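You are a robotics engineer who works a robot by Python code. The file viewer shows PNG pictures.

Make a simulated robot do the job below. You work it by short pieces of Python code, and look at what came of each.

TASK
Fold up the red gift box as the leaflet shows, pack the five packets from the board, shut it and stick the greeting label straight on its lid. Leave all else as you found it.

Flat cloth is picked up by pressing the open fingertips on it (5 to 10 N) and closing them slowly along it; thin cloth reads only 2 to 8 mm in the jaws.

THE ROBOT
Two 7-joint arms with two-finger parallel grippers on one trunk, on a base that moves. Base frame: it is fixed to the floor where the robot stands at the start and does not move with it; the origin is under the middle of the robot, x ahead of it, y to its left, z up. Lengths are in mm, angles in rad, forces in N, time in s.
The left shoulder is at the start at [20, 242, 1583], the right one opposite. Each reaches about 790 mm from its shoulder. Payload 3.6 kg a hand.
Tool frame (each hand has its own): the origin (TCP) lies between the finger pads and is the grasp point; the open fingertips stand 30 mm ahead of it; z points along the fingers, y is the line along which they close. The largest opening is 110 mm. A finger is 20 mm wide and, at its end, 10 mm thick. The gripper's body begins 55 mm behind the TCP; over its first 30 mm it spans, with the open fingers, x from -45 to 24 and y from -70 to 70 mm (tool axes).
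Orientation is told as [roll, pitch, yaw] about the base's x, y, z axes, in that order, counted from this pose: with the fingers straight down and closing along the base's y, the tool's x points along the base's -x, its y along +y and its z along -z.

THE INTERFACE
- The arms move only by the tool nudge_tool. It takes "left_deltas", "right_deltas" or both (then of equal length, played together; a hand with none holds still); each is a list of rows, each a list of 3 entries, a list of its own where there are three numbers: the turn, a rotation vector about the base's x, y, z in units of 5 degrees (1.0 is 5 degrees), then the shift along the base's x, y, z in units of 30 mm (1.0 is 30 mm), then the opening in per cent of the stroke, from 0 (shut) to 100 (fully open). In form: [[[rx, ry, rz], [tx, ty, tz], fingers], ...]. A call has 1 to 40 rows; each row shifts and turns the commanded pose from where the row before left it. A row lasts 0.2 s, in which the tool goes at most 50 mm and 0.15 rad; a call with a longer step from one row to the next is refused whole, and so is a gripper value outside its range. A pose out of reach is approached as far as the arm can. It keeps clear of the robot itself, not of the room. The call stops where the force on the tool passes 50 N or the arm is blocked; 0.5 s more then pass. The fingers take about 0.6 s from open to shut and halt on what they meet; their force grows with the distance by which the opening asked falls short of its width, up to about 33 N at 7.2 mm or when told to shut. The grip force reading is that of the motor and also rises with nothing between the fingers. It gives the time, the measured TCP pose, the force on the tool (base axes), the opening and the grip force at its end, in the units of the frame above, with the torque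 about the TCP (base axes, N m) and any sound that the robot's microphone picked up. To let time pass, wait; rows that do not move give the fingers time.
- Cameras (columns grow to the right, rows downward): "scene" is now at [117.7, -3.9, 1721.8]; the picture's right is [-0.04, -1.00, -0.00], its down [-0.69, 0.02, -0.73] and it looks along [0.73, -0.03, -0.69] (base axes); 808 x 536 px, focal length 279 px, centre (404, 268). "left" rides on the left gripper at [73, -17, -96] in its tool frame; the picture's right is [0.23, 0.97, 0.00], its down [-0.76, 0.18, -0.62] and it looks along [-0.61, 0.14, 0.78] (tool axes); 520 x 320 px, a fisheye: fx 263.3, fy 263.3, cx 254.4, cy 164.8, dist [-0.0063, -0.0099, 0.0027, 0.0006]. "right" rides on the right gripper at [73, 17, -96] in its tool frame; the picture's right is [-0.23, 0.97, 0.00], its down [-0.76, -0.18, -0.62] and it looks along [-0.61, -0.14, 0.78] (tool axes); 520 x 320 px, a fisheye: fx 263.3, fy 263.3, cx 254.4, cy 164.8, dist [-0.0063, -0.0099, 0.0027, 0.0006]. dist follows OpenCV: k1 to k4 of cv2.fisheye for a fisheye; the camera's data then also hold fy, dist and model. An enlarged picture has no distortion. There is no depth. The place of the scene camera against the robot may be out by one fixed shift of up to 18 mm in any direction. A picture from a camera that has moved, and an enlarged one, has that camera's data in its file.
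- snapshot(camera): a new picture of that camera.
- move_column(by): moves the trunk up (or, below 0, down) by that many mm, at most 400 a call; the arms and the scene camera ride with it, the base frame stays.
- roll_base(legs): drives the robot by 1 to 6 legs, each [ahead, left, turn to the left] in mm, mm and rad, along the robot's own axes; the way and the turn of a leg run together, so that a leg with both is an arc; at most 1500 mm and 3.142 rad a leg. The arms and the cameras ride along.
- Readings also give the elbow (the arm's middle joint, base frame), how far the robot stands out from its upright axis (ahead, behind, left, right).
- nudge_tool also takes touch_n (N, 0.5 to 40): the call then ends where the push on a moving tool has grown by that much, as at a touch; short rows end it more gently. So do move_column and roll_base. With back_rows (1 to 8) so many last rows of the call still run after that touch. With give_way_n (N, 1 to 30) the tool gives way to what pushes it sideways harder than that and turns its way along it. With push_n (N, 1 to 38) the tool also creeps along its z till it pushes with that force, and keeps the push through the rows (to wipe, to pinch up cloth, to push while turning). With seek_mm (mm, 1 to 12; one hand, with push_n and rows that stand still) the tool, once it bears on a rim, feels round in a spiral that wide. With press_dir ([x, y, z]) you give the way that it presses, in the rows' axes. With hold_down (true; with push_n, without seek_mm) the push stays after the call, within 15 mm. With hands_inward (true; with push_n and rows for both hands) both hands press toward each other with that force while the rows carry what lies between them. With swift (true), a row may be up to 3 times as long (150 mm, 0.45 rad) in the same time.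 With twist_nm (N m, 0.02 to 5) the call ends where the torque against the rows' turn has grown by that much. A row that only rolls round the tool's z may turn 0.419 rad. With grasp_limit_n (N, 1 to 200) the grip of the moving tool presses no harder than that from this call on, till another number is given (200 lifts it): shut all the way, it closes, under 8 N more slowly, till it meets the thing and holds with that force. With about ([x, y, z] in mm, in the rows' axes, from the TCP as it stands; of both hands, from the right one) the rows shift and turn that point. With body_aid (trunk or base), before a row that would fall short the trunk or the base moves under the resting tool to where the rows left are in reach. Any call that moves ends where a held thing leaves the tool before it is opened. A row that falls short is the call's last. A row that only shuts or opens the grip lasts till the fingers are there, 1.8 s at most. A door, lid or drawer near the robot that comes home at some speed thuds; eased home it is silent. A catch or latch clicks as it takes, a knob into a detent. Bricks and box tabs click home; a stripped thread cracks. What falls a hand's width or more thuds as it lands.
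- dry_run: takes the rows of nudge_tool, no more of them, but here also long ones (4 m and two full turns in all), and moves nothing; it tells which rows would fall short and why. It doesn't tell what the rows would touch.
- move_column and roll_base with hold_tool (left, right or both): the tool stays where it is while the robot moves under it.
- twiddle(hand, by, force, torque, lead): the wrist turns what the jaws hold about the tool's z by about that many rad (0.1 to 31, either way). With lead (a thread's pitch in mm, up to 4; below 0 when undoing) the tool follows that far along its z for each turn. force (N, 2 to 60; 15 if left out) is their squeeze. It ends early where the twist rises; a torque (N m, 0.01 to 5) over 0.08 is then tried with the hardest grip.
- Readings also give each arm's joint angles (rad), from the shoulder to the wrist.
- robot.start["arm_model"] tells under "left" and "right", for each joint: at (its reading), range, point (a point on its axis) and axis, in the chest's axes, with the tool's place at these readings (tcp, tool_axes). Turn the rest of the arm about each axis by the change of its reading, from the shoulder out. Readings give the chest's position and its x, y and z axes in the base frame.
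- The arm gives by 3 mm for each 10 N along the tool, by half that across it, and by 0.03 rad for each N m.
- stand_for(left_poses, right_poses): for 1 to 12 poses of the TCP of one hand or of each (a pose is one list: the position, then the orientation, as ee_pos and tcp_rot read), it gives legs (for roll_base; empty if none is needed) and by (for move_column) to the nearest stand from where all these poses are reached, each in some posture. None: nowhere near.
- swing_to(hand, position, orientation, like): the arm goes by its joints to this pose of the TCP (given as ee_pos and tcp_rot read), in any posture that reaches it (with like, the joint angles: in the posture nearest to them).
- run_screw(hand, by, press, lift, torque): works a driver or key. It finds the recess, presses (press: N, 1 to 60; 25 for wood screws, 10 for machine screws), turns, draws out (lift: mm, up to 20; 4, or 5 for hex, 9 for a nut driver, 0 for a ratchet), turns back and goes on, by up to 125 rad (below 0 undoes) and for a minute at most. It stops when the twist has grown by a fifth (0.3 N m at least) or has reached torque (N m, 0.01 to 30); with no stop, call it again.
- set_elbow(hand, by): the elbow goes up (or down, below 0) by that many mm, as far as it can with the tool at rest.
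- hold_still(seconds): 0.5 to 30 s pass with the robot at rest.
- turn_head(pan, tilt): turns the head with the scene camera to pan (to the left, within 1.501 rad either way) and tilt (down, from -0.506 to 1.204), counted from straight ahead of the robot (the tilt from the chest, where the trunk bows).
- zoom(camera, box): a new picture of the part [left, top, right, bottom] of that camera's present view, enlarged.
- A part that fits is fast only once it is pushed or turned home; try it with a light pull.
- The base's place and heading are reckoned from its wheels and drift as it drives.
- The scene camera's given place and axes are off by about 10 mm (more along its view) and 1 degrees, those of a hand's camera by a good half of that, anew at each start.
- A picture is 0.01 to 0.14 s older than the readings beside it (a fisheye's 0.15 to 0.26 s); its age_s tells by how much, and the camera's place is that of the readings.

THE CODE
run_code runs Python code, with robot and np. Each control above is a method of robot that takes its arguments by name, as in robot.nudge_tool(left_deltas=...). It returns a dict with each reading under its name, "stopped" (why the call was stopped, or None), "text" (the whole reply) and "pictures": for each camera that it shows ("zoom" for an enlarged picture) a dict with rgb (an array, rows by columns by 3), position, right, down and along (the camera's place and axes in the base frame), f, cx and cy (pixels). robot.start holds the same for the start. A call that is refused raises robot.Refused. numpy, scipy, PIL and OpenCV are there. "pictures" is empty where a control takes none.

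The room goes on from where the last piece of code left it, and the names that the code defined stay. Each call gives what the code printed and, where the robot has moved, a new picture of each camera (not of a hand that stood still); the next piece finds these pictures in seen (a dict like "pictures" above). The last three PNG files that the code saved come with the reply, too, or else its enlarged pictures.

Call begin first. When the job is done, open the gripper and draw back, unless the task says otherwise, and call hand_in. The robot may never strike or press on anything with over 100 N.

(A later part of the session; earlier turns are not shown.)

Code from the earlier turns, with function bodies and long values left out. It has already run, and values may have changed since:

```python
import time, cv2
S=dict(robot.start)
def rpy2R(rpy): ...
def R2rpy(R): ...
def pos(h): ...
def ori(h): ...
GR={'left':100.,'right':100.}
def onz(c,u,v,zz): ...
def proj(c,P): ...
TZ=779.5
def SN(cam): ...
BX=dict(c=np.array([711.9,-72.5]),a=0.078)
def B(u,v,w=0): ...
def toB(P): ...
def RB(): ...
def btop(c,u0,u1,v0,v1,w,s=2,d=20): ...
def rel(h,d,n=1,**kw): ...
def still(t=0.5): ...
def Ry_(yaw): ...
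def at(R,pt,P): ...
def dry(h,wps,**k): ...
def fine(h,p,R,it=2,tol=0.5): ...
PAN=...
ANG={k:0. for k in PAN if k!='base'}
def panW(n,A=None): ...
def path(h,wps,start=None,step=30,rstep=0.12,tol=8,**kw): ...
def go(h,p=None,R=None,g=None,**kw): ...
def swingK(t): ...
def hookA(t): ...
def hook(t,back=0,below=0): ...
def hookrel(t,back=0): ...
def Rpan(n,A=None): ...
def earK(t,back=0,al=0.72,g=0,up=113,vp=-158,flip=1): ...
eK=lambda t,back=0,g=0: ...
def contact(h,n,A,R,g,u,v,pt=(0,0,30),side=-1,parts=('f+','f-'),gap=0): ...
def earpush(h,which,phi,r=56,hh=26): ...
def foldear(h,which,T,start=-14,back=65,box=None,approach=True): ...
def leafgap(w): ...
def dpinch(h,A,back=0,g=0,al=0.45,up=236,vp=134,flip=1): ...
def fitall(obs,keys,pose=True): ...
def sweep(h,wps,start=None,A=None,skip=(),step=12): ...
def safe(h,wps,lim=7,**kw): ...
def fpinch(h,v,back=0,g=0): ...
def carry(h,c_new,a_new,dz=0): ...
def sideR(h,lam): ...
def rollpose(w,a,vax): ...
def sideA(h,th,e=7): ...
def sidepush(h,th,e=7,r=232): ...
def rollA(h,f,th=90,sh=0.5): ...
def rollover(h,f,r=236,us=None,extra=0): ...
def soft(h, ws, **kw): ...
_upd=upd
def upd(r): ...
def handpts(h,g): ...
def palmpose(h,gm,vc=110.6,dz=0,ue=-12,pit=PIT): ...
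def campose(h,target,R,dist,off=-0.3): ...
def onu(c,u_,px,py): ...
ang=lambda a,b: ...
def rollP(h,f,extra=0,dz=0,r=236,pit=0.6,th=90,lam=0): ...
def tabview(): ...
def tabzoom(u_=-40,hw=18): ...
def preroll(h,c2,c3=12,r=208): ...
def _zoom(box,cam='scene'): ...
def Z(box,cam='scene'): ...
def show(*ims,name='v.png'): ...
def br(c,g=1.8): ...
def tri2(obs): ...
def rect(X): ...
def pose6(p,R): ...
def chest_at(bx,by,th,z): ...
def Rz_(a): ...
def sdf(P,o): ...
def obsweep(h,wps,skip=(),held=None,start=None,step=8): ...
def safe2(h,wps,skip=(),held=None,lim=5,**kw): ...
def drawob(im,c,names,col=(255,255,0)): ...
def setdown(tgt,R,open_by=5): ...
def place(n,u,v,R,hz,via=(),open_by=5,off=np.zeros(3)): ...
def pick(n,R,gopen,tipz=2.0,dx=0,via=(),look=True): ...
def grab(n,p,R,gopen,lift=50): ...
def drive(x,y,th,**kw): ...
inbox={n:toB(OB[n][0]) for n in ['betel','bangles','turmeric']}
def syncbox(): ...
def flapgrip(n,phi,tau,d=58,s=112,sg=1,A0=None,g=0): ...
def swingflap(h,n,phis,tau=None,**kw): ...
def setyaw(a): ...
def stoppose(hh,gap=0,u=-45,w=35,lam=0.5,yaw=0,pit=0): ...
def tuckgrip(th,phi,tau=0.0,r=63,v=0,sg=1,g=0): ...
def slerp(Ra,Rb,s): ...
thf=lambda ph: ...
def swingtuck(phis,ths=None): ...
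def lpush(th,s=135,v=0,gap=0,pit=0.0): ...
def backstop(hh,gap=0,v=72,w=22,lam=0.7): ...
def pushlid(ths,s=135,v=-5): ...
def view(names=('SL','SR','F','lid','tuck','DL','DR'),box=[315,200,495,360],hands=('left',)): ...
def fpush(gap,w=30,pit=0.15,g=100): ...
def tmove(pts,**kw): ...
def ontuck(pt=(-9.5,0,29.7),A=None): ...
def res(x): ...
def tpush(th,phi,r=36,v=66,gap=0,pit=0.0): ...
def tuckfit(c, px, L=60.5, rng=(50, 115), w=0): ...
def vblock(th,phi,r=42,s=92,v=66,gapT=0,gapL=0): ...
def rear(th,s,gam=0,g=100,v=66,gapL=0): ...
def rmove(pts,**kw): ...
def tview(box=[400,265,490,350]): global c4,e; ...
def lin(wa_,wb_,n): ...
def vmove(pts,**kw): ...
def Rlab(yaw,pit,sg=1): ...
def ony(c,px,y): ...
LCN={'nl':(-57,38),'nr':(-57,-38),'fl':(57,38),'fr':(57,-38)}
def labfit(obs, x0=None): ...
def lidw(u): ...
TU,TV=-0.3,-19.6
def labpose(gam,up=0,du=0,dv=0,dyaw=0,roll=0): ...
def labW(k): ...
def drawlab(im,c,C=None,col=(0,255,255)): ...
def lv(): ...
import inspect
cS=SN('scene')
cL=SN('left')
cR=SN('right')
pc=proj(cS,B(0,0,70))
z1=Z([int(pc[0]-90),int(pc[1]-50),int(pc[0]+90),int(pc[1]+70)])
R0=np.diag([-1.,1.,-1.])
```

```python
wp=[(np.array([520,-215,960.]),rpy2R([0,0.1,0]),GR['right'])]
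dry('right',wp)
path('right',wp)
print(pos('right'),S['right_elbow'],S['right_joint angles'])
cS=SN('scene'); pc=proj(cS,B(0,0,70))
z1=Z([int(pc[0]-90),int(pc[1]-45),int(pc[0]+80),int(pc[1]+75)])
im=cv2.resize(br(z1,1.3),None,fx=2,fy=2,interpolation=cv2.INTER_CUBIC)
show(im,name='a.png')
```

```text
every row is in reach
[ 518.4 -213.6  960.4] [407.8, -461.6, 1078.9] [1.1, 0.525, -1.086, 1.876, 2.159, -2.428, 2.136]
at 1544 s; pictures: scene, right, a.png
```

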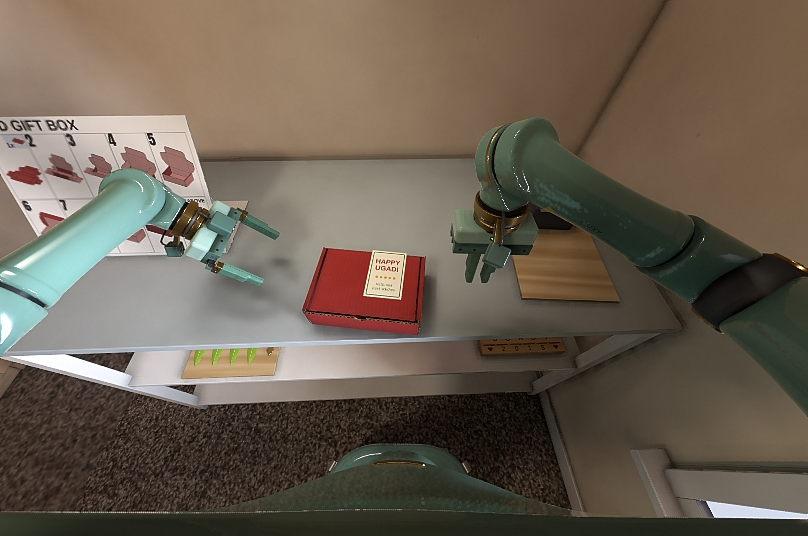

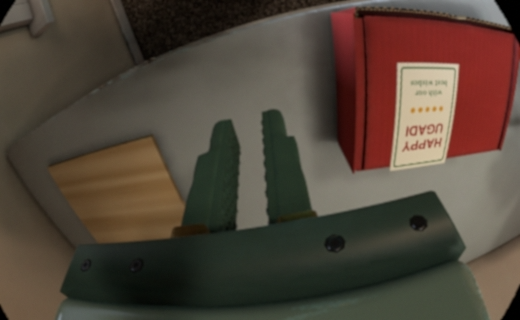

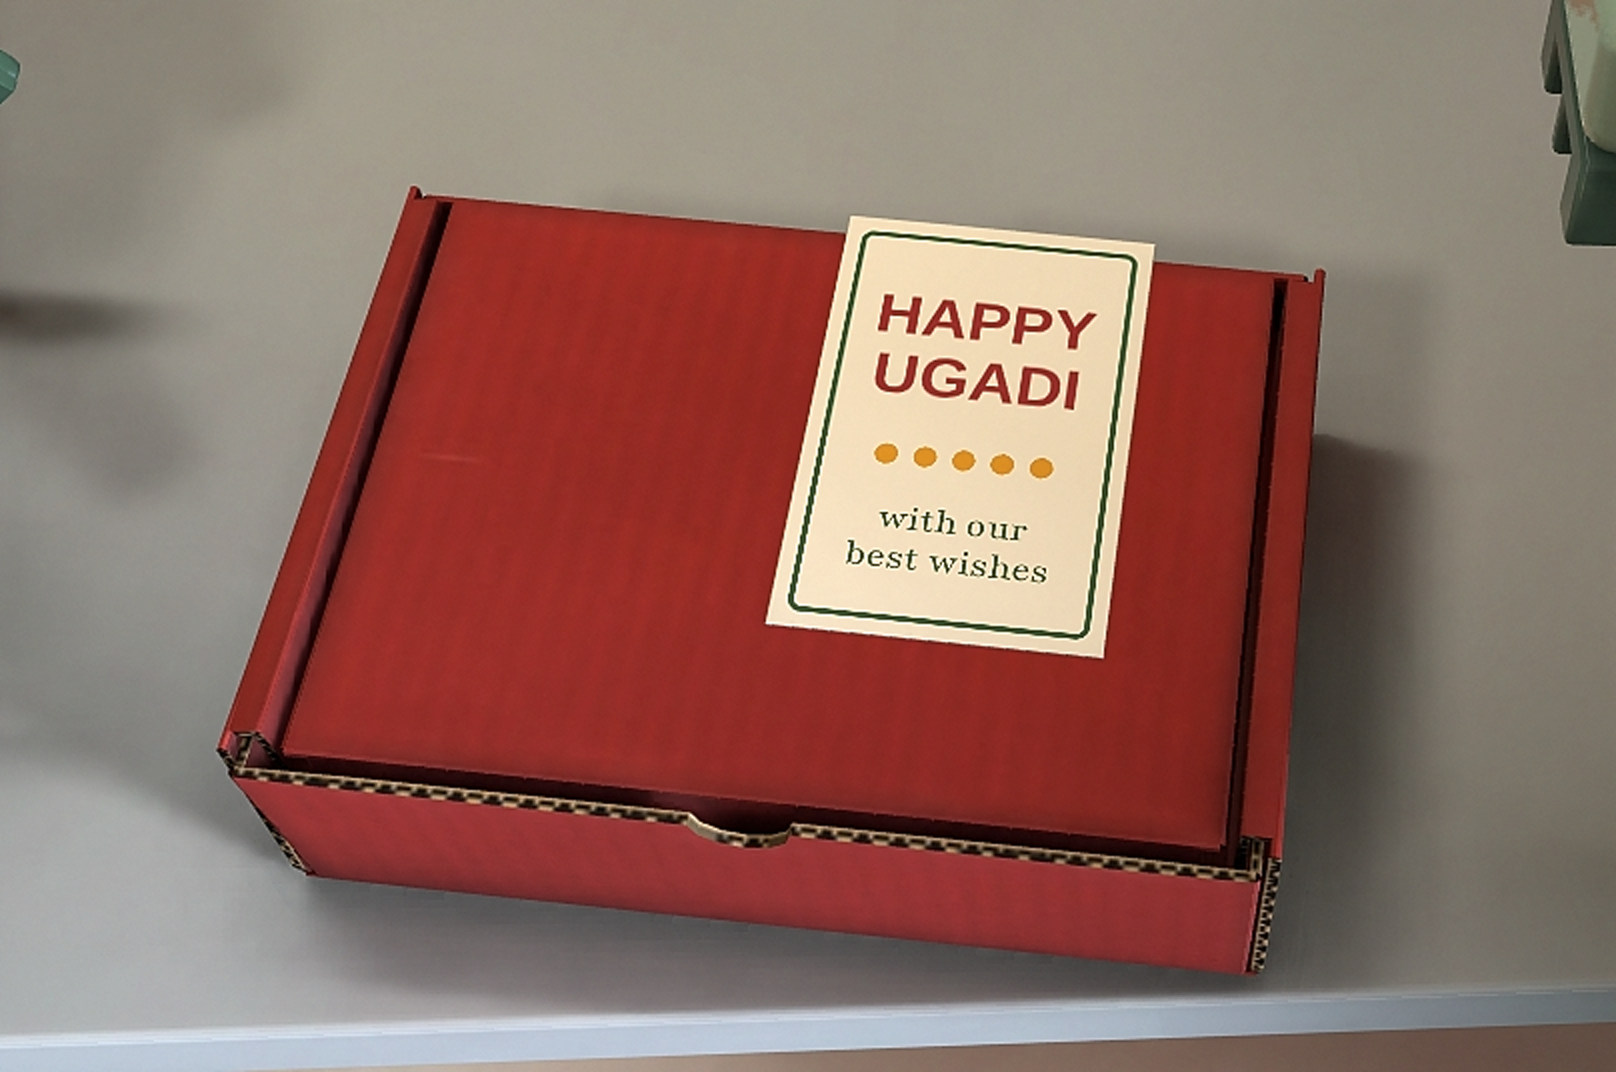

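```python
H2=lambda x,y:((x-0.5)/2,(y-0.5)/2)
obs=[(z1,'base',(-76,113.5,0),H2(300,868)),(z1,'base',(-76,-113.5,0),H2(1262,972)),
     (z1,'SL',(-77,181.7,0),H2(221,750)),(z1,'SR',(-77,-181.7,0),H2(1277,860)),
     (z1,'SL',(77,181.7,0),H2(413,188)),(z1,'SR',(77,-181.7,0),H2(1321,271)),
     (z1,'F',(-143.5,110,0),H2(233,773)),(z1,'F',(-143.5,-110,0),H2(1258,879))]
print({k:round(v,1) for k,v in ANG.items()})
fitall(obs,['SL','SR','F'])
for k,p in dict(nl=(765,623),nr=(1104,658),fr=(1155,244),fl=(850,216)).items():
    print(k,toB(onz(z1,*H2(*p),TZ+71.5)).round(1))
for p in [(283,753),(1220,848),(452,203),(1274,280)]:
    print(toB(onz(z1,*H2(*p),TZ+71)).round(1))
```

```text
{'F': 85.7, 'K': 90, 'lid': 92, 'tuck': 87, 'eFL': 90, 'eKL': 90, 'SL': 90, 'PL': 85, 'IL': 95, 'DL': 88.5, 'eFR': 90, 'eKR': 90, 'SR': 90.6, 'PR': 85, 'IR': 95, 'DR': 90.2}
box [556.8 -14.9] -0.0892 {'SL': 91.2, 'SR': 91.1, 'F': 85.8} [1.9 1.3 1.  1.1 0.5 0.9 0.2 0.2]
nl [-35.3   3.2  71.5]
nr [-35.6 -72.5  71.5]
fr [ 80.4 -72.4  71.5]
fl [80.3  3.7 71.5]
[-77.9  99.7  71. ]
[ -77.4 -101.6   71. ]
[ 73.2 102.5  71. ]
[  73.1 -102.4   71. ]
at 1544 s; pictures: none, as the robot has not moved
```

```python
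cL=SN('left')
print(cL['position'], toB(cL['position']))
Pc=B(76,-30,72)
import math
def fishpx(c,P):
    return proj(c,P)
pp=proj(cL,Pc); print(pp)
zl=Z([int(pp[0]-40),int(pp[1]-25),int(pp[0]+40),int(pp[1]+25)],'left')
cR=SN('right'); pp=proj(cR,Pc); print(pp,toB(cR['position']))
zr=Z([int(pp[0]-45),int(pp[1]-28),int(pp[0]+45),int(pp[1]+28)],'right')
zf=Z([205,95,295,150],'right')
show(br(zl,1.3),br(zr,1.3),br(zf,1.8),name='a.png')
pt=proj(cS,pos('right')+ori('right')@[0,0,25]); zs=Z([int(pt[0]-30),int(pt[1]-25),int(pt[0]+30),int(pt[1]+15)])
pt=proj(cS,pos('left')+ori('left')@[0,0,25]); zs2=Z([int(pt[0]-45),int(pt[1]-35),int(pt[0]+45),int(pt[1]+35)])
show(br(zs,1.6),br(zs2,1.2),name='b.png')
```

```text
[577.55666362 329.20165921 907.65370152] [ -9.99500399 344.63038289 128.15370152]
[251.12755446 168.24953632]
[421.05190088 163.64954812] [ -83.4636466  -188.97573821  284.848752  ]
at 1544 s; pictures: a.png, b.png
```

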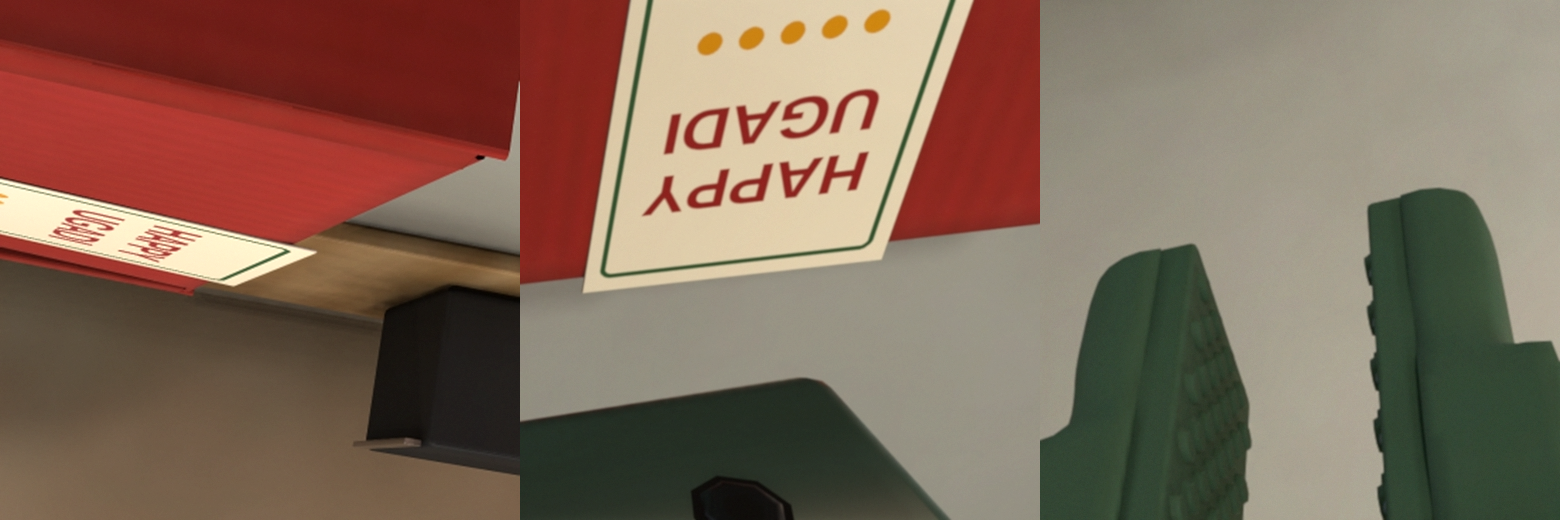

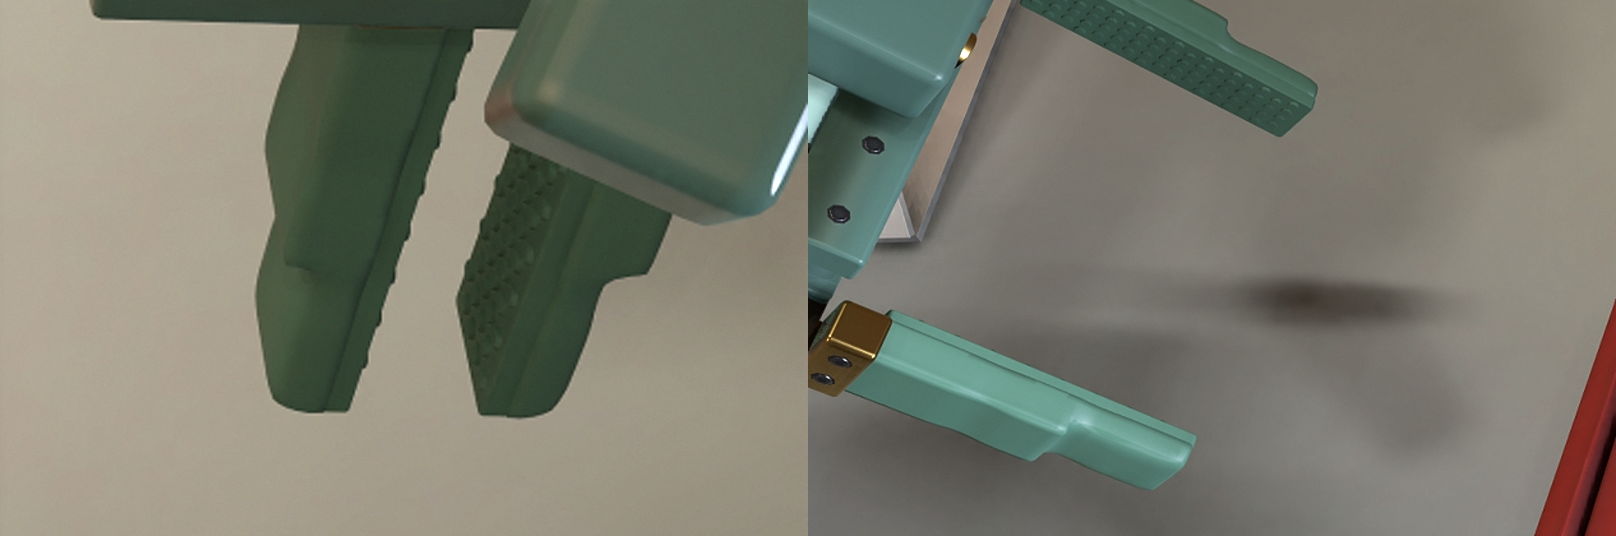

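```python
for n in ('PL','SL','lid','K'):
    P=np.array([toB(p) for p in panW(n)]); print(n,P.min(0).round(1),P.max(0).round(1))
RL=rpy2R([0,-0.5,BX['a']-np.pi/2]); print(RB().T@RL)
pinp=lambda w_:at(RL,[10,0,30],B(0,109,w_))
wp=[(pinp(100),RL,72),(pinp(82),RL,72)]
print(sweep('left',wp),obsweep('left',wp,list(inbox),None)); dry('left',wp)
```

```text
PL [-73.  106.   69.8] [ 73.5 112.1  70.2]
SL [-77.  112.1   1.6] [ 77.5 113.5  69.8]
lid [ -72.9 -102.3   66.4] [ 76.  102.3  71.6]
K [  76.  -110.     1.6] [ 76.  110.   70.1]
[[-8.34968727e-17  1.00000000e+00  7.02611096e-17]
 [ 8.77582562e-01  4.85737120e-17 -4.79425539e-01]
 [-4.79425539e-01  0.00000000e+00 -8.77582562e-01]]
(np.float64(10.4), 'f+/PL s=1.00') (99, '')
every row is in reach
at 1544 s; pictures: scene
```

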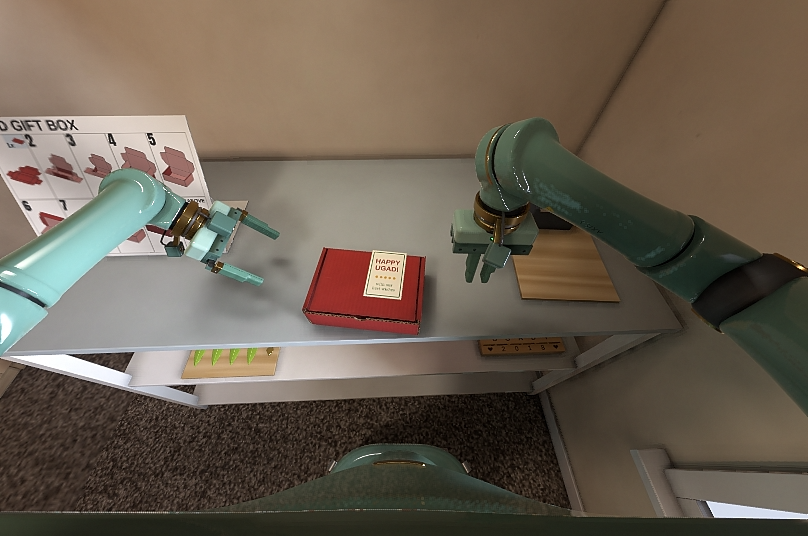

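```python
wp=[(pos('left')+[0,0,20],ori('left'),100)]+wp
print(sweep('left',wp))
safe('left',wp); fine('left',pinp(82),RL)
print(toB(pos('left')+ori('left')@[10,0,30]),S['left_elbow'])
cS=SN('scene'); pt=proj(cS,B(0,109,75)); zs=Z([int(pt[0]-60),int(pt[1]-45),int(pt[0]+60),int(pt[1]+45)])
show(br(zs,1.3),name='a.png')
```

```text
(np.float64(10.4), 'f+/PL s=1.00')
[ -3.11569066 108.46419672  82.10669136] [333.5, 354.8, 1059.4]
at 1548 s; pictures: scene, left, a.png
```

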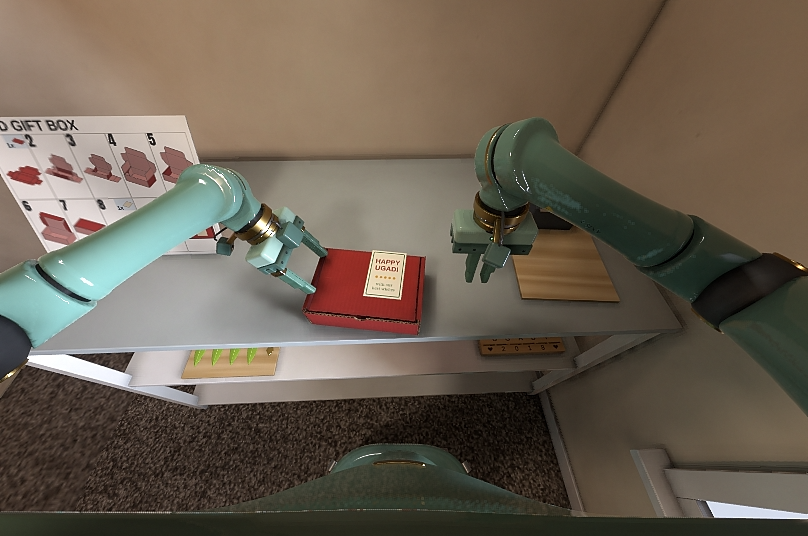

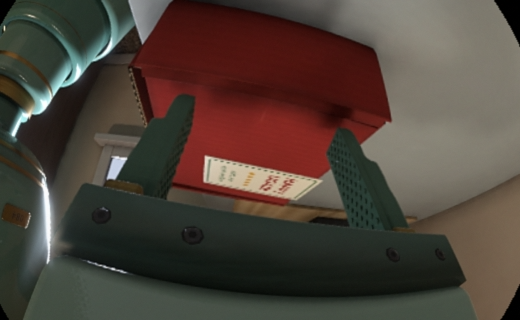

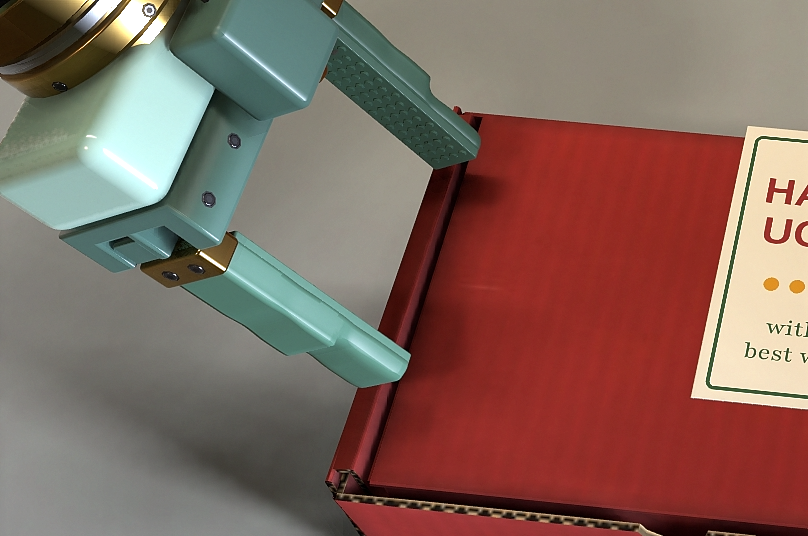

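```python
still(); fL0=np.array(S['left_mean force'])
rel('left',[0,0,-14],14,touch_n=4); still()
print(toB(pos('left')+ori('left')@[10,0,30]).round(1),S['left_mean force'],[ (k,S[k]) for k in S if 'left' in k and 'torque' in k])
```

```text
STOP stopped in row 13 (left hand): the force on the tool changed by as much as was asked; the 
[ -2.5 109.8  74. ] [0.74, -0.24, 1.52] []
at 1552 s; pictures: scene, left
```

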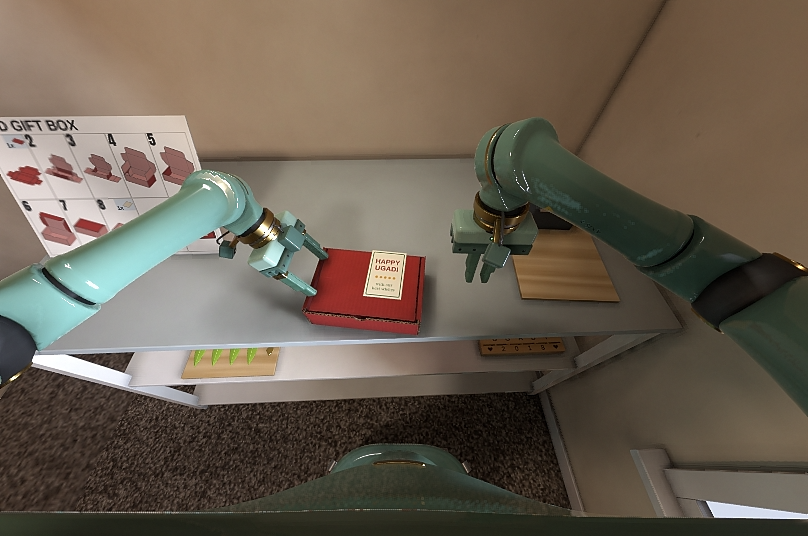

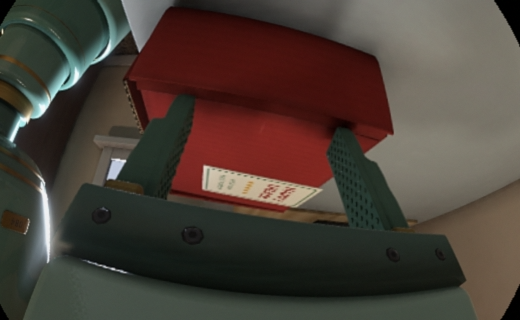

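```python
for i in range(4):
    rel('left',[0,0,-1],1); still()
    print(toB(pos('left')+ori('left')@[10,0,30]).round(1),S['left_mean force'])
    if S['left_mean force'][2]>6: break
RV=rpy2R([0,0,BX['a']])
tipB=lambda pt=(10,0,30): toB(pos('right')+ori('right')@np.array(pt,float)).round(1)
wp=[(at(RV,[10,0,30],B(95,-34.6,125)),RV,0),(at(RV,[10,0,30],B(95,-34.6,88)),RV,0)]
print(sweep('right',wp)); dry('right',wp)
safe('right',wp); still()
print(tipB(),R2rpy(ori('right')),S['right_elbow'],S['right_joint angles'],S['left_mean force'])
```

```text
[ -2.5 109.8  74. ] [0.85, -0.31, 1.86]
[ -2.6 109.5  73.9] [1.63, 0.8, 3.56]
SOUND click, click
[ -2.6 109.5  73.8] [1.68, -0.27, 6.09]
(np.float64(23.5), 'f-/lid s=1.00')
every row is in reach
SOUND click, click, click, click, click, click
   >> heard: click, click, click, click, click, click
[ 96.  -35.   87.7] [ 0.002 -0.003 -0.093] [433.3, -247.1, 1105.3] [1.21, -0.192, -0.998, 0.712, 1.403, -1.937, 1.484] [0.87, 0.2, 5.81]
at 1558 s; pictures: scene, right
```

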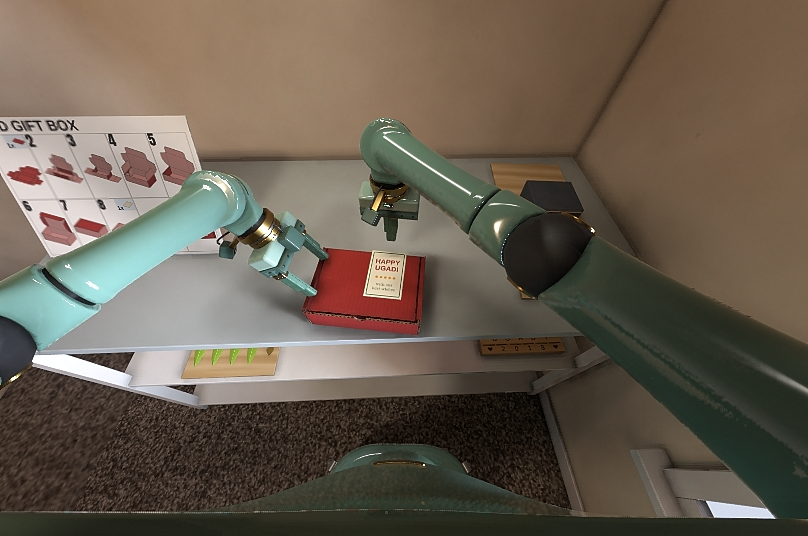

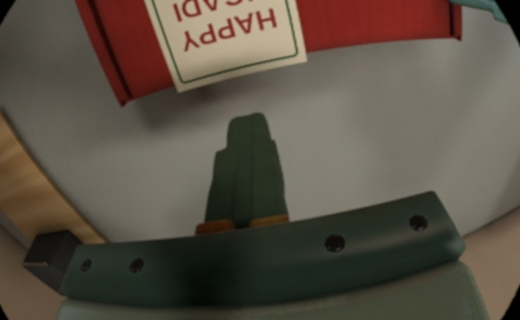

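```python
r=robot.hold_still(seconds=2); print(r['text'][:1500]); upd(r)
cS=SN('scene'); pt=proj(cS,B(-70,109,60)); za=Z([int(pt[0]-16),int(pt[1]-14),int(pt[0]+24),int(pt[1]+18)])
pt=proj(cS,B(-70,-109,60)); zb=Z([int(pt[0]-20),int(pt[1]-14),int(pt[0]+20),int(pt[1]+18)])
show(br(za,1.7),br(zb,1.7),name='a.png')
zl=Z([110,0,420,190],'left'); 
cR=SN('right'); pt=proj(cR,B(70,109,60)); print(pt)
zr=Z([400,0,510,70],'right')
show(br(zl,1.8),br(zr,1.8),name='b.png')
```

```text
clock: 1559.6
left_ee_pos: [564.4, 100.4, 884.4]
left_tcp_rot: [0.001, -0.508, -1.66]
left_force: [1.4, -0.5, 6.3]
left_mean force: [1.35, 0.28, 5.99]
left_moment: [-0.01, 0.0, -0.01]
left_opening: 78.6
left_grip_force: 0.0
left_joint angles: [0.852, 0.756, -0.935, 1.632, 1.901, -1.576, -0.574]
left_elbow: [331.7, 347.4, 1056.7]
right_ee_pos: [659.2, -59.4, 897.2]
right_tcp_rot: [0.002, -0.003, -0.093]
right_force: [0.9, -0.1, 0.2]
right_mean force: [-0.08, -0.03, 0.16]
right_moment: [-0.01, 0.0, -0.01]
right_opening: 0.0
right_grip_force: 25.8
right_joint angles: [1.21, -0.192, -0.998, 0.712, 1.403, -1.937, 1.484]
right_elbow: [433.3, -247.1, 1105.3]
trunk travel left (down, up): [-341.0, 422.0]
robot x, y, heading: [99.8, -89.4, 0.009]
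stands out: [612.0, 285.0, 517.0, 304.0]
chest position: [139.2, -89.8, 1227.9]
chest axes: [[0.9935, 0.01, -0.1135], [-0.01, 0.9999, 0.0], [0.1135, 0.0012, 0.9935]]
head pan, tilt: [0.0, 0.948]
stops so far: 3, the hardest at 70 N
[446.23097205  26.36076748]
at 1560 s; pictures: scene, a.png, b.png
```

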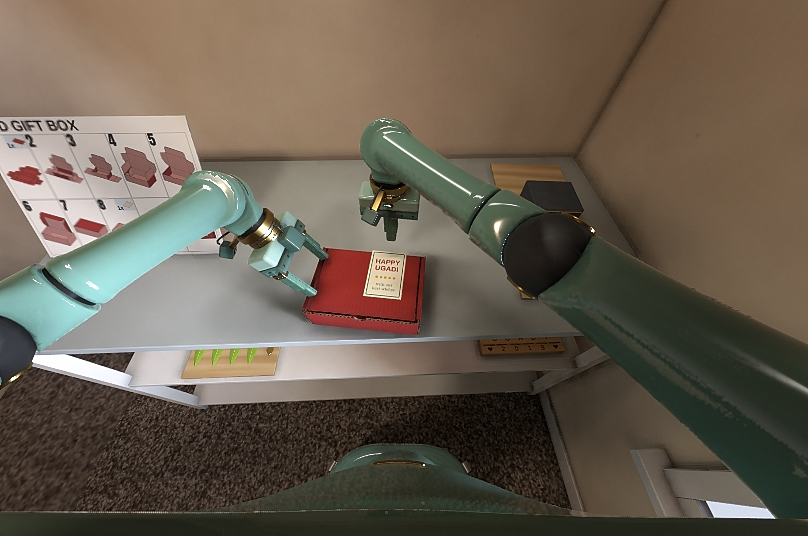

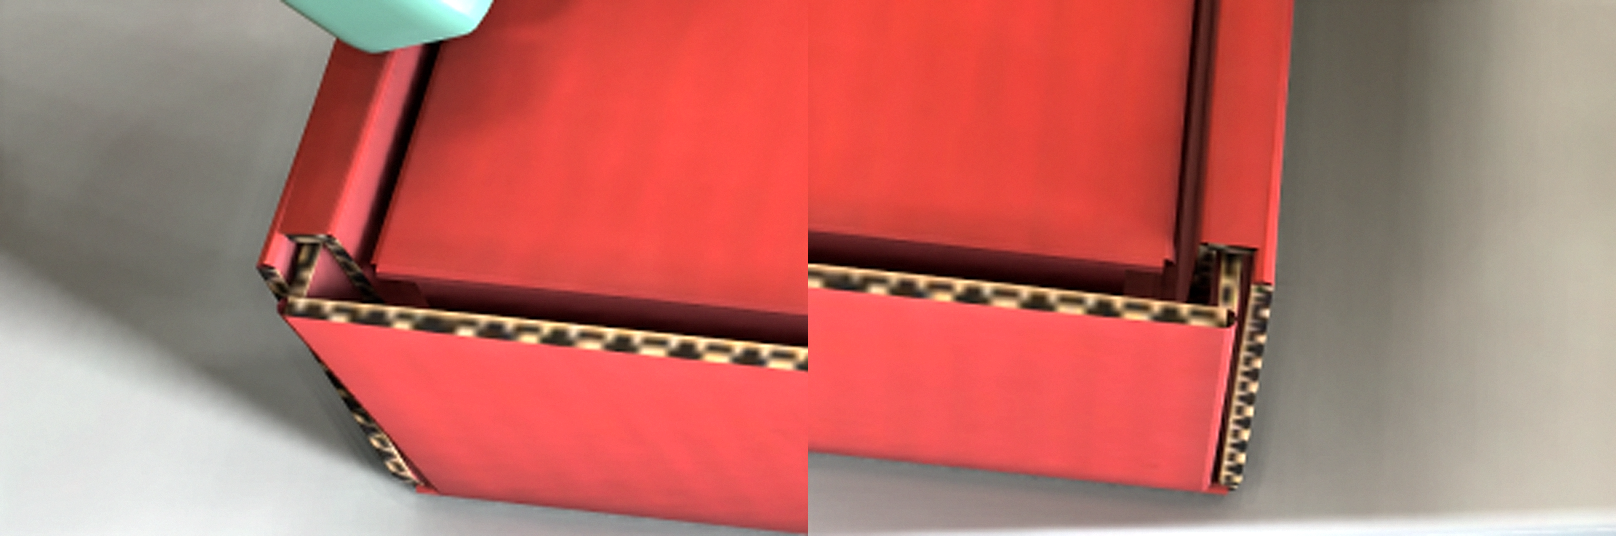

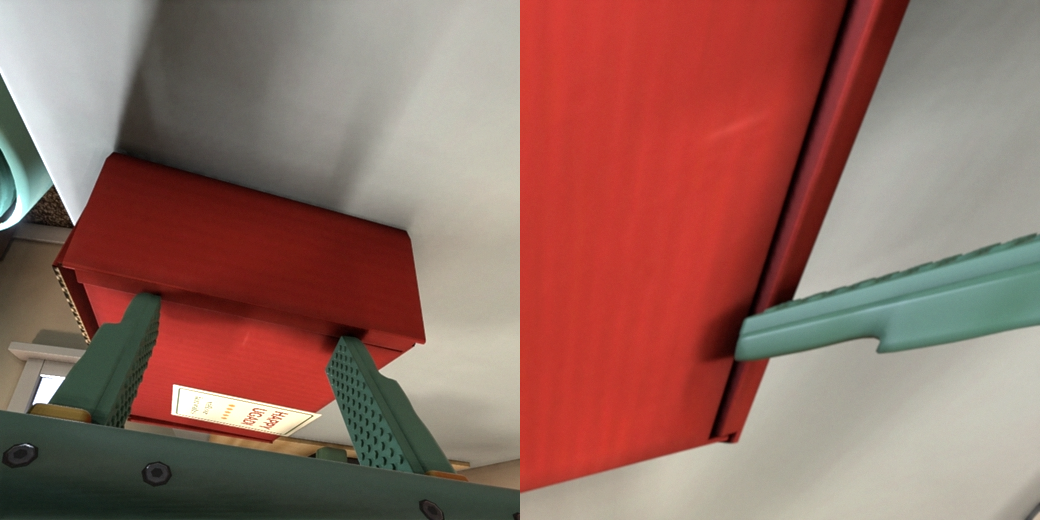

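```python
def stepL(d,t=1.0):
    r1=robot.nudge_tool(left_deltas=[[[0,0,0],[0,0,d/30],float(GR['left'])]]); _upd(r1)
    r2=robot.hold_still(seconds=t); _upd(r2)
    print(d,toB(pos('left')+ori('left')@[10,0,30]).round(1),S['left_mean force'],'| move:',r1.get('heard'),'| rest:',r2.get('heard'))
for d in (-0.8,-0.8,-0.8): stepL(d)
```

```text
-0.8 [ -1.3 108.9  72.7] [0.79, 1.09, 8.47] | move: None | rest: None
-0.8 [ -1.3 109.   72.6] [1.12, 0.18, 10.26] | move: None | rest: None
-0.8 [ -1.2 108.8  72.6] [-1.97, 0.46, 12.53] | move: None | rest: None
at 1564 s; pictures: scene
```

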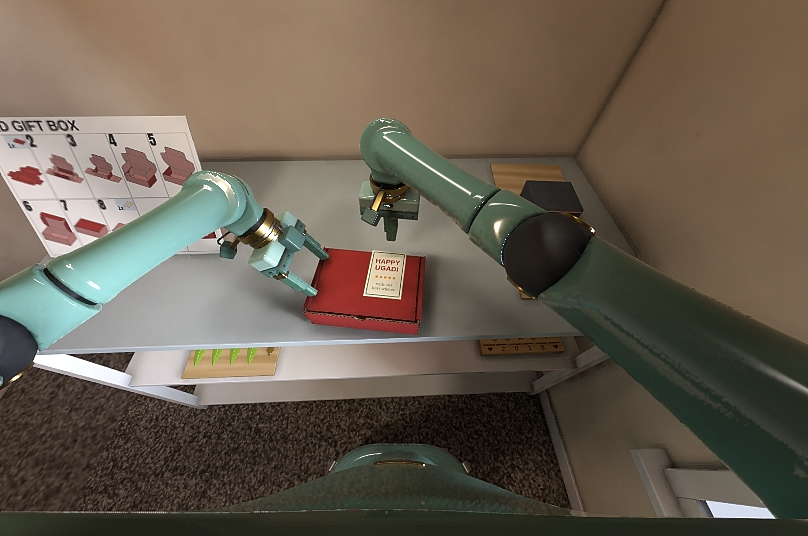

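```python
def look_wall():
    cS=SN('scene'); pt=proj(cS,B(-65,109,66)); return Z([int(pt[0]-12),int(pt[1]-10),int(pt[0]+15),int(pt[1]+8)])
w12=look_wall()
for i in range(9):
    stepL(0.9,0.6)
    if S['left_mean force'][2]<0.4: break
stepL(1.5,1.0)
w0=look_wall()
show(br(w12,1.7),br(w0,1.7),name='a.png')
```

```text
0.9 [ -1.2 108.9  72.6] [-1.82, 0.54, 10.58] | move: None | rest: None
0.9 [ -1.3 108.9  72.6] [0.77, -0.08, 8.4] | move: None | rest: None
0.9 [ -1.3 109.   72.7] [1.34, -0.2, 6.32] | move: None | rest: None
0.9 [ -1.2 109.3  72.8] [1.52, 0.15, 4.28] | move: None | rest: None
0.9 [ -1.2 109.5  72.8] [1.52, -0.05, 4.38] | move: None | rest: None
0.9 [ -1.5 109.2  72.9] [1.38, 0.86, 1.84] | move: None | rest: None
0.9 [ -1.6 109.5  73.2] [0.22, -0.37, -0.13] | move: None | rest: None
1.5 [ -1.2 109.6  74. ] [0.09, -0.01, 0.28] | move: None | rest: None
at 1572 s; pictures: scene, a.png
```

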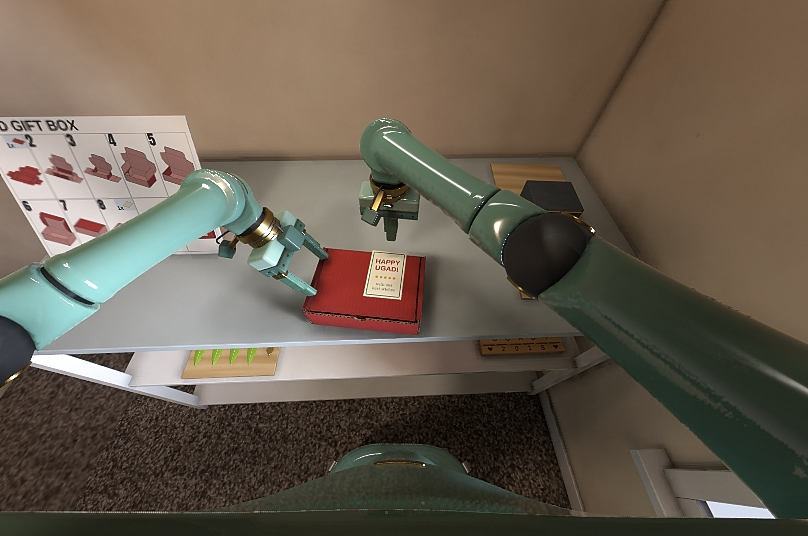

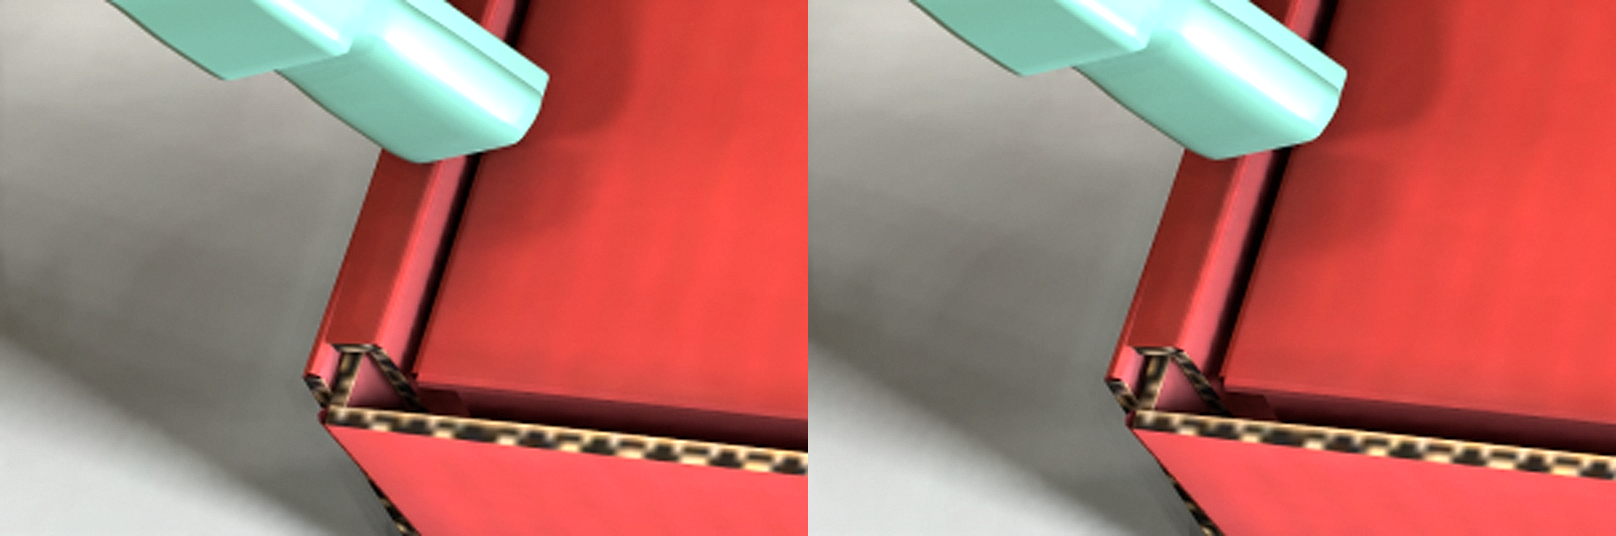

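```python
for i in range(10):
    stepL(-0.8,0.8)
    if S['left_mean force'][2]>9: break
```

```text
-0.8 [ -0.6 109.1  73.4] [0.03, -0.02, 0.18] | move: None | rest: None
-0.8 [ -2.4 108.3  73.3] [0.29, -0.1, 0.23] | move: None | rest: None
-0.8 [ -1.6 108.6  71.9] [0.27, -0.3, 0.4] | move: None | rest: None
-0.8 [ -1.4 108.8  71.8] [-0.53, 0.17, 1.63] | move: None | rest: None
-0.8 [ -1.5 108.7  71.7] [-1.44, 0.11, 3.75] | move: None | rest: None
-0.8 [ -1.4 108.7  71.7] [0.54, -0.41, 5.61] | move: None | rest: None
-0.8 [ -1.4 108.7  71.6] [0.67, -0.16, 8.04] | move: None | rest: None
-0.8 [ -1.4 108.7  71.6] [0.66, -0.28, 7.69] | move: None | rest: None
-0.8 [ -1.5 108.7  71.5] [-2.4, 0.49, 10.23] | move: None | rest: None
at 1583 s; pictures: scene
```

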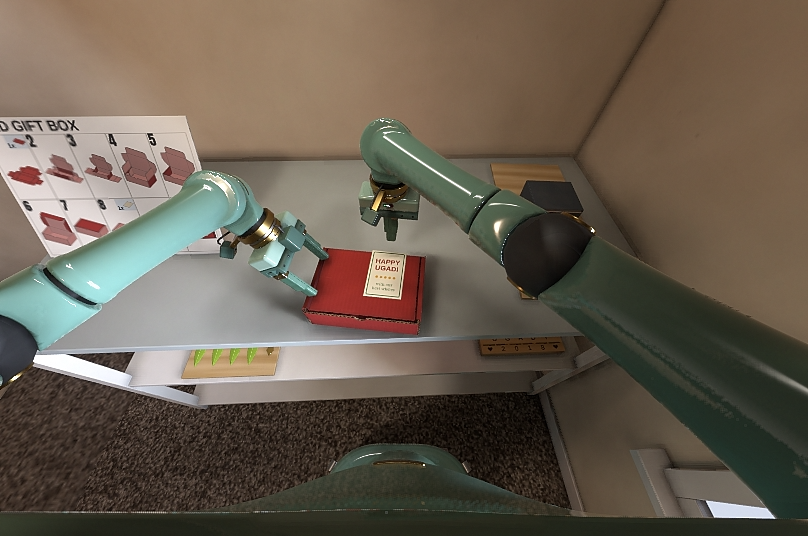

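```python
def crop_about(c,P,half_mm=16,out=640):
    p=proj(c,P); s=c['f']/np.linalg.norm(P-c['position'])*half_mm
    M=np.array([[out/(2*s),0,out/2-p[0]*out/(2*s)],[0,out/(2*s),out/2-p[1]*out/(2*s)]])
    return np.clip(cv2.warpAffine(c['rgb'],M,(out,out),flags=cv2.INTER_CUBIC)*1.7,0,255).astype(np.uint8),M
wn=look_wall()
PLc=B(-74,108,70)
ims=[crop_about(c,PLc,out=470)[0] for c in (z1,za,w0)]+[crop_about(zb,B(-74,-108,70),out=470)[0]]
show(*ims,name='a.png')
cands=[(k,v['rgb'].shape,round(v['f']),np.round(v['position'])) for k,v in list(globals().items()) if isinstance(v,dict) and 'rgb' in v]
print(cands)
print(PAN.keys() if isinstance(PAN,dict) else PAN)
print({k:PAN[k] for k in ('SL','PL','IL')} if isinstance(PAN,dict) else '')
```

```text
[('b', (536, 808, 3), 2337, array([ 253.,  -85., 1338.])), ('c', (320, 520, 3), 263, array([577., 329., 908.])), ('Rr', (320, 520, 3), 263, array([ 227., -314., 1227.])), ('zl', (520, 520, 3), 321, array([553., 206., 932.])), ('a1', (536, 808, 3), 1246, array([ 331.,  -50., 1393.])), ('a2', (536, 808, 3), 1246, array([ 331.,  -50., 1393.])), ('a3', (536, 808, 3), 1670, array([ 331.,  -50., 1393.])), ('b1', (536, 808, 3), 1409, array([ 316.,  -16., 1338.])), ('b2', (536, 808, 3), 1409, array([ 316.,  -15., 1338.])), ('b3', (520, 520, 3), 1052, array([529., 365., 900.])), ('e', (320, 520, 3), 263, array([486., -33., 975.])), ('zc', (520, 520, 3), 1302, array([ 528., -186.,  945.])), ('cc', (520, 520, 3), 1302, array([ 528., -186.,  945.])), ('c1', (536, 808, 3), 3739, array([ 253.,  -85., 1338.])), ('c2', (536, 808, 3), 3739, array([ 253.,  -85., 1338.])), ('w0', (536, 808, 3), 4464, array([ 253.,  -85., 1339.])), ('cam1', (520, 520, 3), 277, array([510., 163., 915.])), ('c3', (536, 808, 3), 3739, array([ 253.,  -85., 1338.])), ('cl',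 (320, 520, 3), 263, array([486.,  41., 980.])), ('cr', (320, 520, 3), 263, array([ 426., -104.,  973.])), ('cz', (520, 520, 3), 1535, array([486.,  41., 980.])), ('cw', (520, 520, 3), 656, array([ 426., -102.,  971.])), ('P1', (520, 520, 3), 673, array([ 484., -335., 1108.])), ('P2', (520, 520, 3), 579, array([ 645., -381., 1078.])), ('SC1', (536, 808, 3), 1994, array([ 292.,  -14., 1438.])), ('P3', (520, 520, 3), 564, array([ 537., -412., 1047.])), ('P4', (520, 520, 3), 1047, array([ 724., -403., 1097.])), ('SC2', (536, 808, 3), 3221, array([ 292.,  -14., 1437.])), ('P4b', (520, 520, 3), 541, array([ 724., -403., 1097.])), ('P5', (520, 520, 3), 922, array([ 743., -273., 1086.])), ('P5b', (520, 520, 3), 254, array([ 743., -273., 1086.])), ('SC3', (536, 808, 3), 2719, array([ 292.,  -14., 1437.])), ('LF', (536, 808, 3), 1252, array([ 292.,  -14., 1439.])), ('LF2', (536, 808, 3), 2770, array([ 292.,  -14., 1439.])), ('c0', (320, 520, 3), 263, array([533.,   2., 972.])), ('c4', (536, 808, 3), 3739, array([ 253.,  -85., 1338.])), ('e1', (320, 520, 3), 263, array([ 543., -366.,  928.])), ('e2', (320, 520, 3), 263, array([ 543., -366.,  928.])), ('dL', (520, 520, 3), 977, array([577., 329., 908.])), ('dR', (520, 520, 3), 707, array([ 413., -126.,  868.])), ('cs', (536, 808, 3), 279, array([ 253.,  -85., 1338.])), ('zs', (536, 808, 3), 1662, array([ 253.,  -85., 1338.])), ('cS', (536, 808, 3), 279, array([ 253.,  -85., 1339.])), ('cL', (320, 520, 3), 263, array([578., 329., 908.])), ('cR', (320, 520, 3), 263, array([589., -35., 994.])), ('z1', (536, 808, 3), 1246, array([ 254.,  -85., 1338.])), ('zr', (520, 520, 3), 303, array([589., -35., 994.])), ('zf', (520, 520, 3), 1468, array([ 457., -196., 1064.])), ('zs2', (536, 808, 3), 2136, array([ 254.,  -85., 1338.])), ('za', (536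, 808, 3), 4464, array([ 253.,  -85., 1339.])), ('zb', (536, 808, 3), 4464, array([ 253.,  -85., 1339.])), ('w12', (536, 808, 3), 4464, array([ 252.,  -85., 1339.])), ('wn', (536, 808, 3), 4464, array([ 252.,  -85., 1339.]))]
dict_keys(['base', 'F', 'K', 'lid', 'tuck', 'eFL', 'eKL', 'SL', 'PL', 'IL', 'DL', 'eFR', 'eKR', 'SR', 'PR', 'IR', 'DR'])
{'SL': ('base', ((0, 113.5), (1, 0)), [(-77, 113.5), (-77, 181.7), (77.5, 181.7), (77.5, 113.5)]), 'PL': ('SL', ((0, 181.7), (1, 0)), [(-73, 181.7), (-73, 187.8), (73.5, 187.8), (73.5, 181.7)]), 'IL': ('PL', ((0, 187.8), (1, 0)), [(-73, 187.8), (-70.3, 253.3), (-54, 253.3), (-52, 257), (-27, 257), (-26, 253.3), (26, 253.3), (27, 257), (53, 257), (54, 253.3), (71, 253.3), (73.5, 187.8)])}
at 1583 s; pictures: a.png
```

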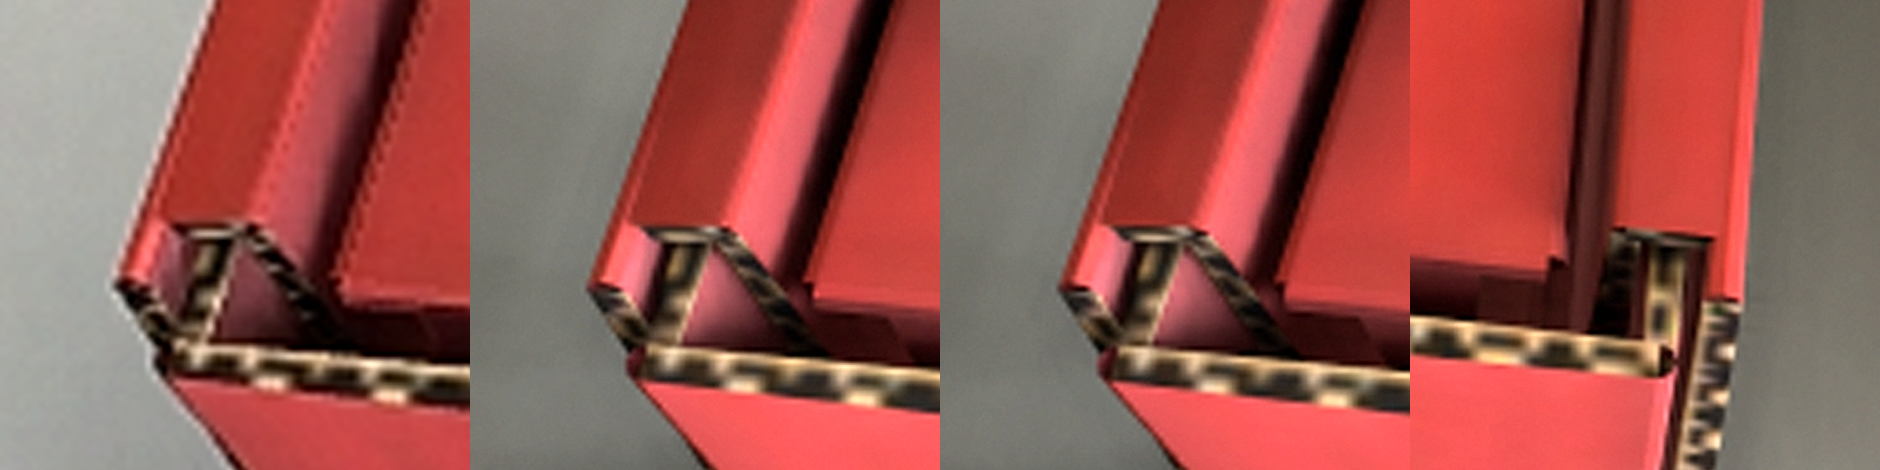

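```python
def labcorners(c,guess,wz=None):
    """label corners by edge fit in a scene zoom -> box coords"""
    im=c['rgb'].astype(np.float32); g=im[...,1]
    from scipy.ndimage import map_coordinates as mc
    lines=[]
    C=[np.array(p,float) for p in guess]
    cen=np.mean(C,0)
    for a_,b_ in zip(C,C[1:]+C[:1]):
        t=(b_-a_)/np.linalg.norm(b_-a_); n=np.array([t[1],-t[0]]); 
        if n@((a_+b_)/2-cen)<0: n=-n
        pts=[]
        for s in np.linspace(0.06,0.94,23):
            p=a_+(b_-a_)*s; ds=np.arange(-2.0,6,0.1)
            Q=[p+n*d for d in ds]; px=np.array([proj(c,B(q[0],q[1],LW(q[0]))) for q in Q])
            v=mc(g,[px[:,1],px[:,0]],order=1); dv=np.diff(v); k=dv.argmin()
            if dv[k]<-3:
                lo,hi=max(0,k-4),k+5; wgt=np.clip(-dv[lo:hi],0,None); pts.append(p+n*((ds[lo:hi][:len(wgt)]+0.05)@wgt/wgt.sum()))
        lines.append(np.array(pts))
    return lines
LW=lambda u_: 71.0+u_*1.75/75
def labview(name='a.png',extra=None):
    cS=SN('scene'); pc=proj(cS,B(5,-25,70)); c=Z([int(pc[0]-52),int(pc[1]-42),int(pc[0]+58),int(pc[1]+40)])
    im=btop(c,-90,105,-120,45,71.5,s=4,d=10)
    return c,im
cz0,im0=labview()
go('right',at(RV,[10,0,30],B(92,-34.6,63)),RV); still(); print(tipB(),S['right_mean force'],S['left_mean force'])
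cR=SN('right'); pt=proj(cR,B(78,-34,72)); r0=Z([int(pt[0]-90),int(pt[1]-55),int(pt[0]+90),int(pt[1]+55)],'right')
show(im0,br(r0,1.4),name='a.png')
```

```text
[ 91.9 -34.1  62.8] [0.26, 0.16, -0.15] [-2.45, 0.02, 10.24]
at 1584 s; pictures: scene, right, a.png
```

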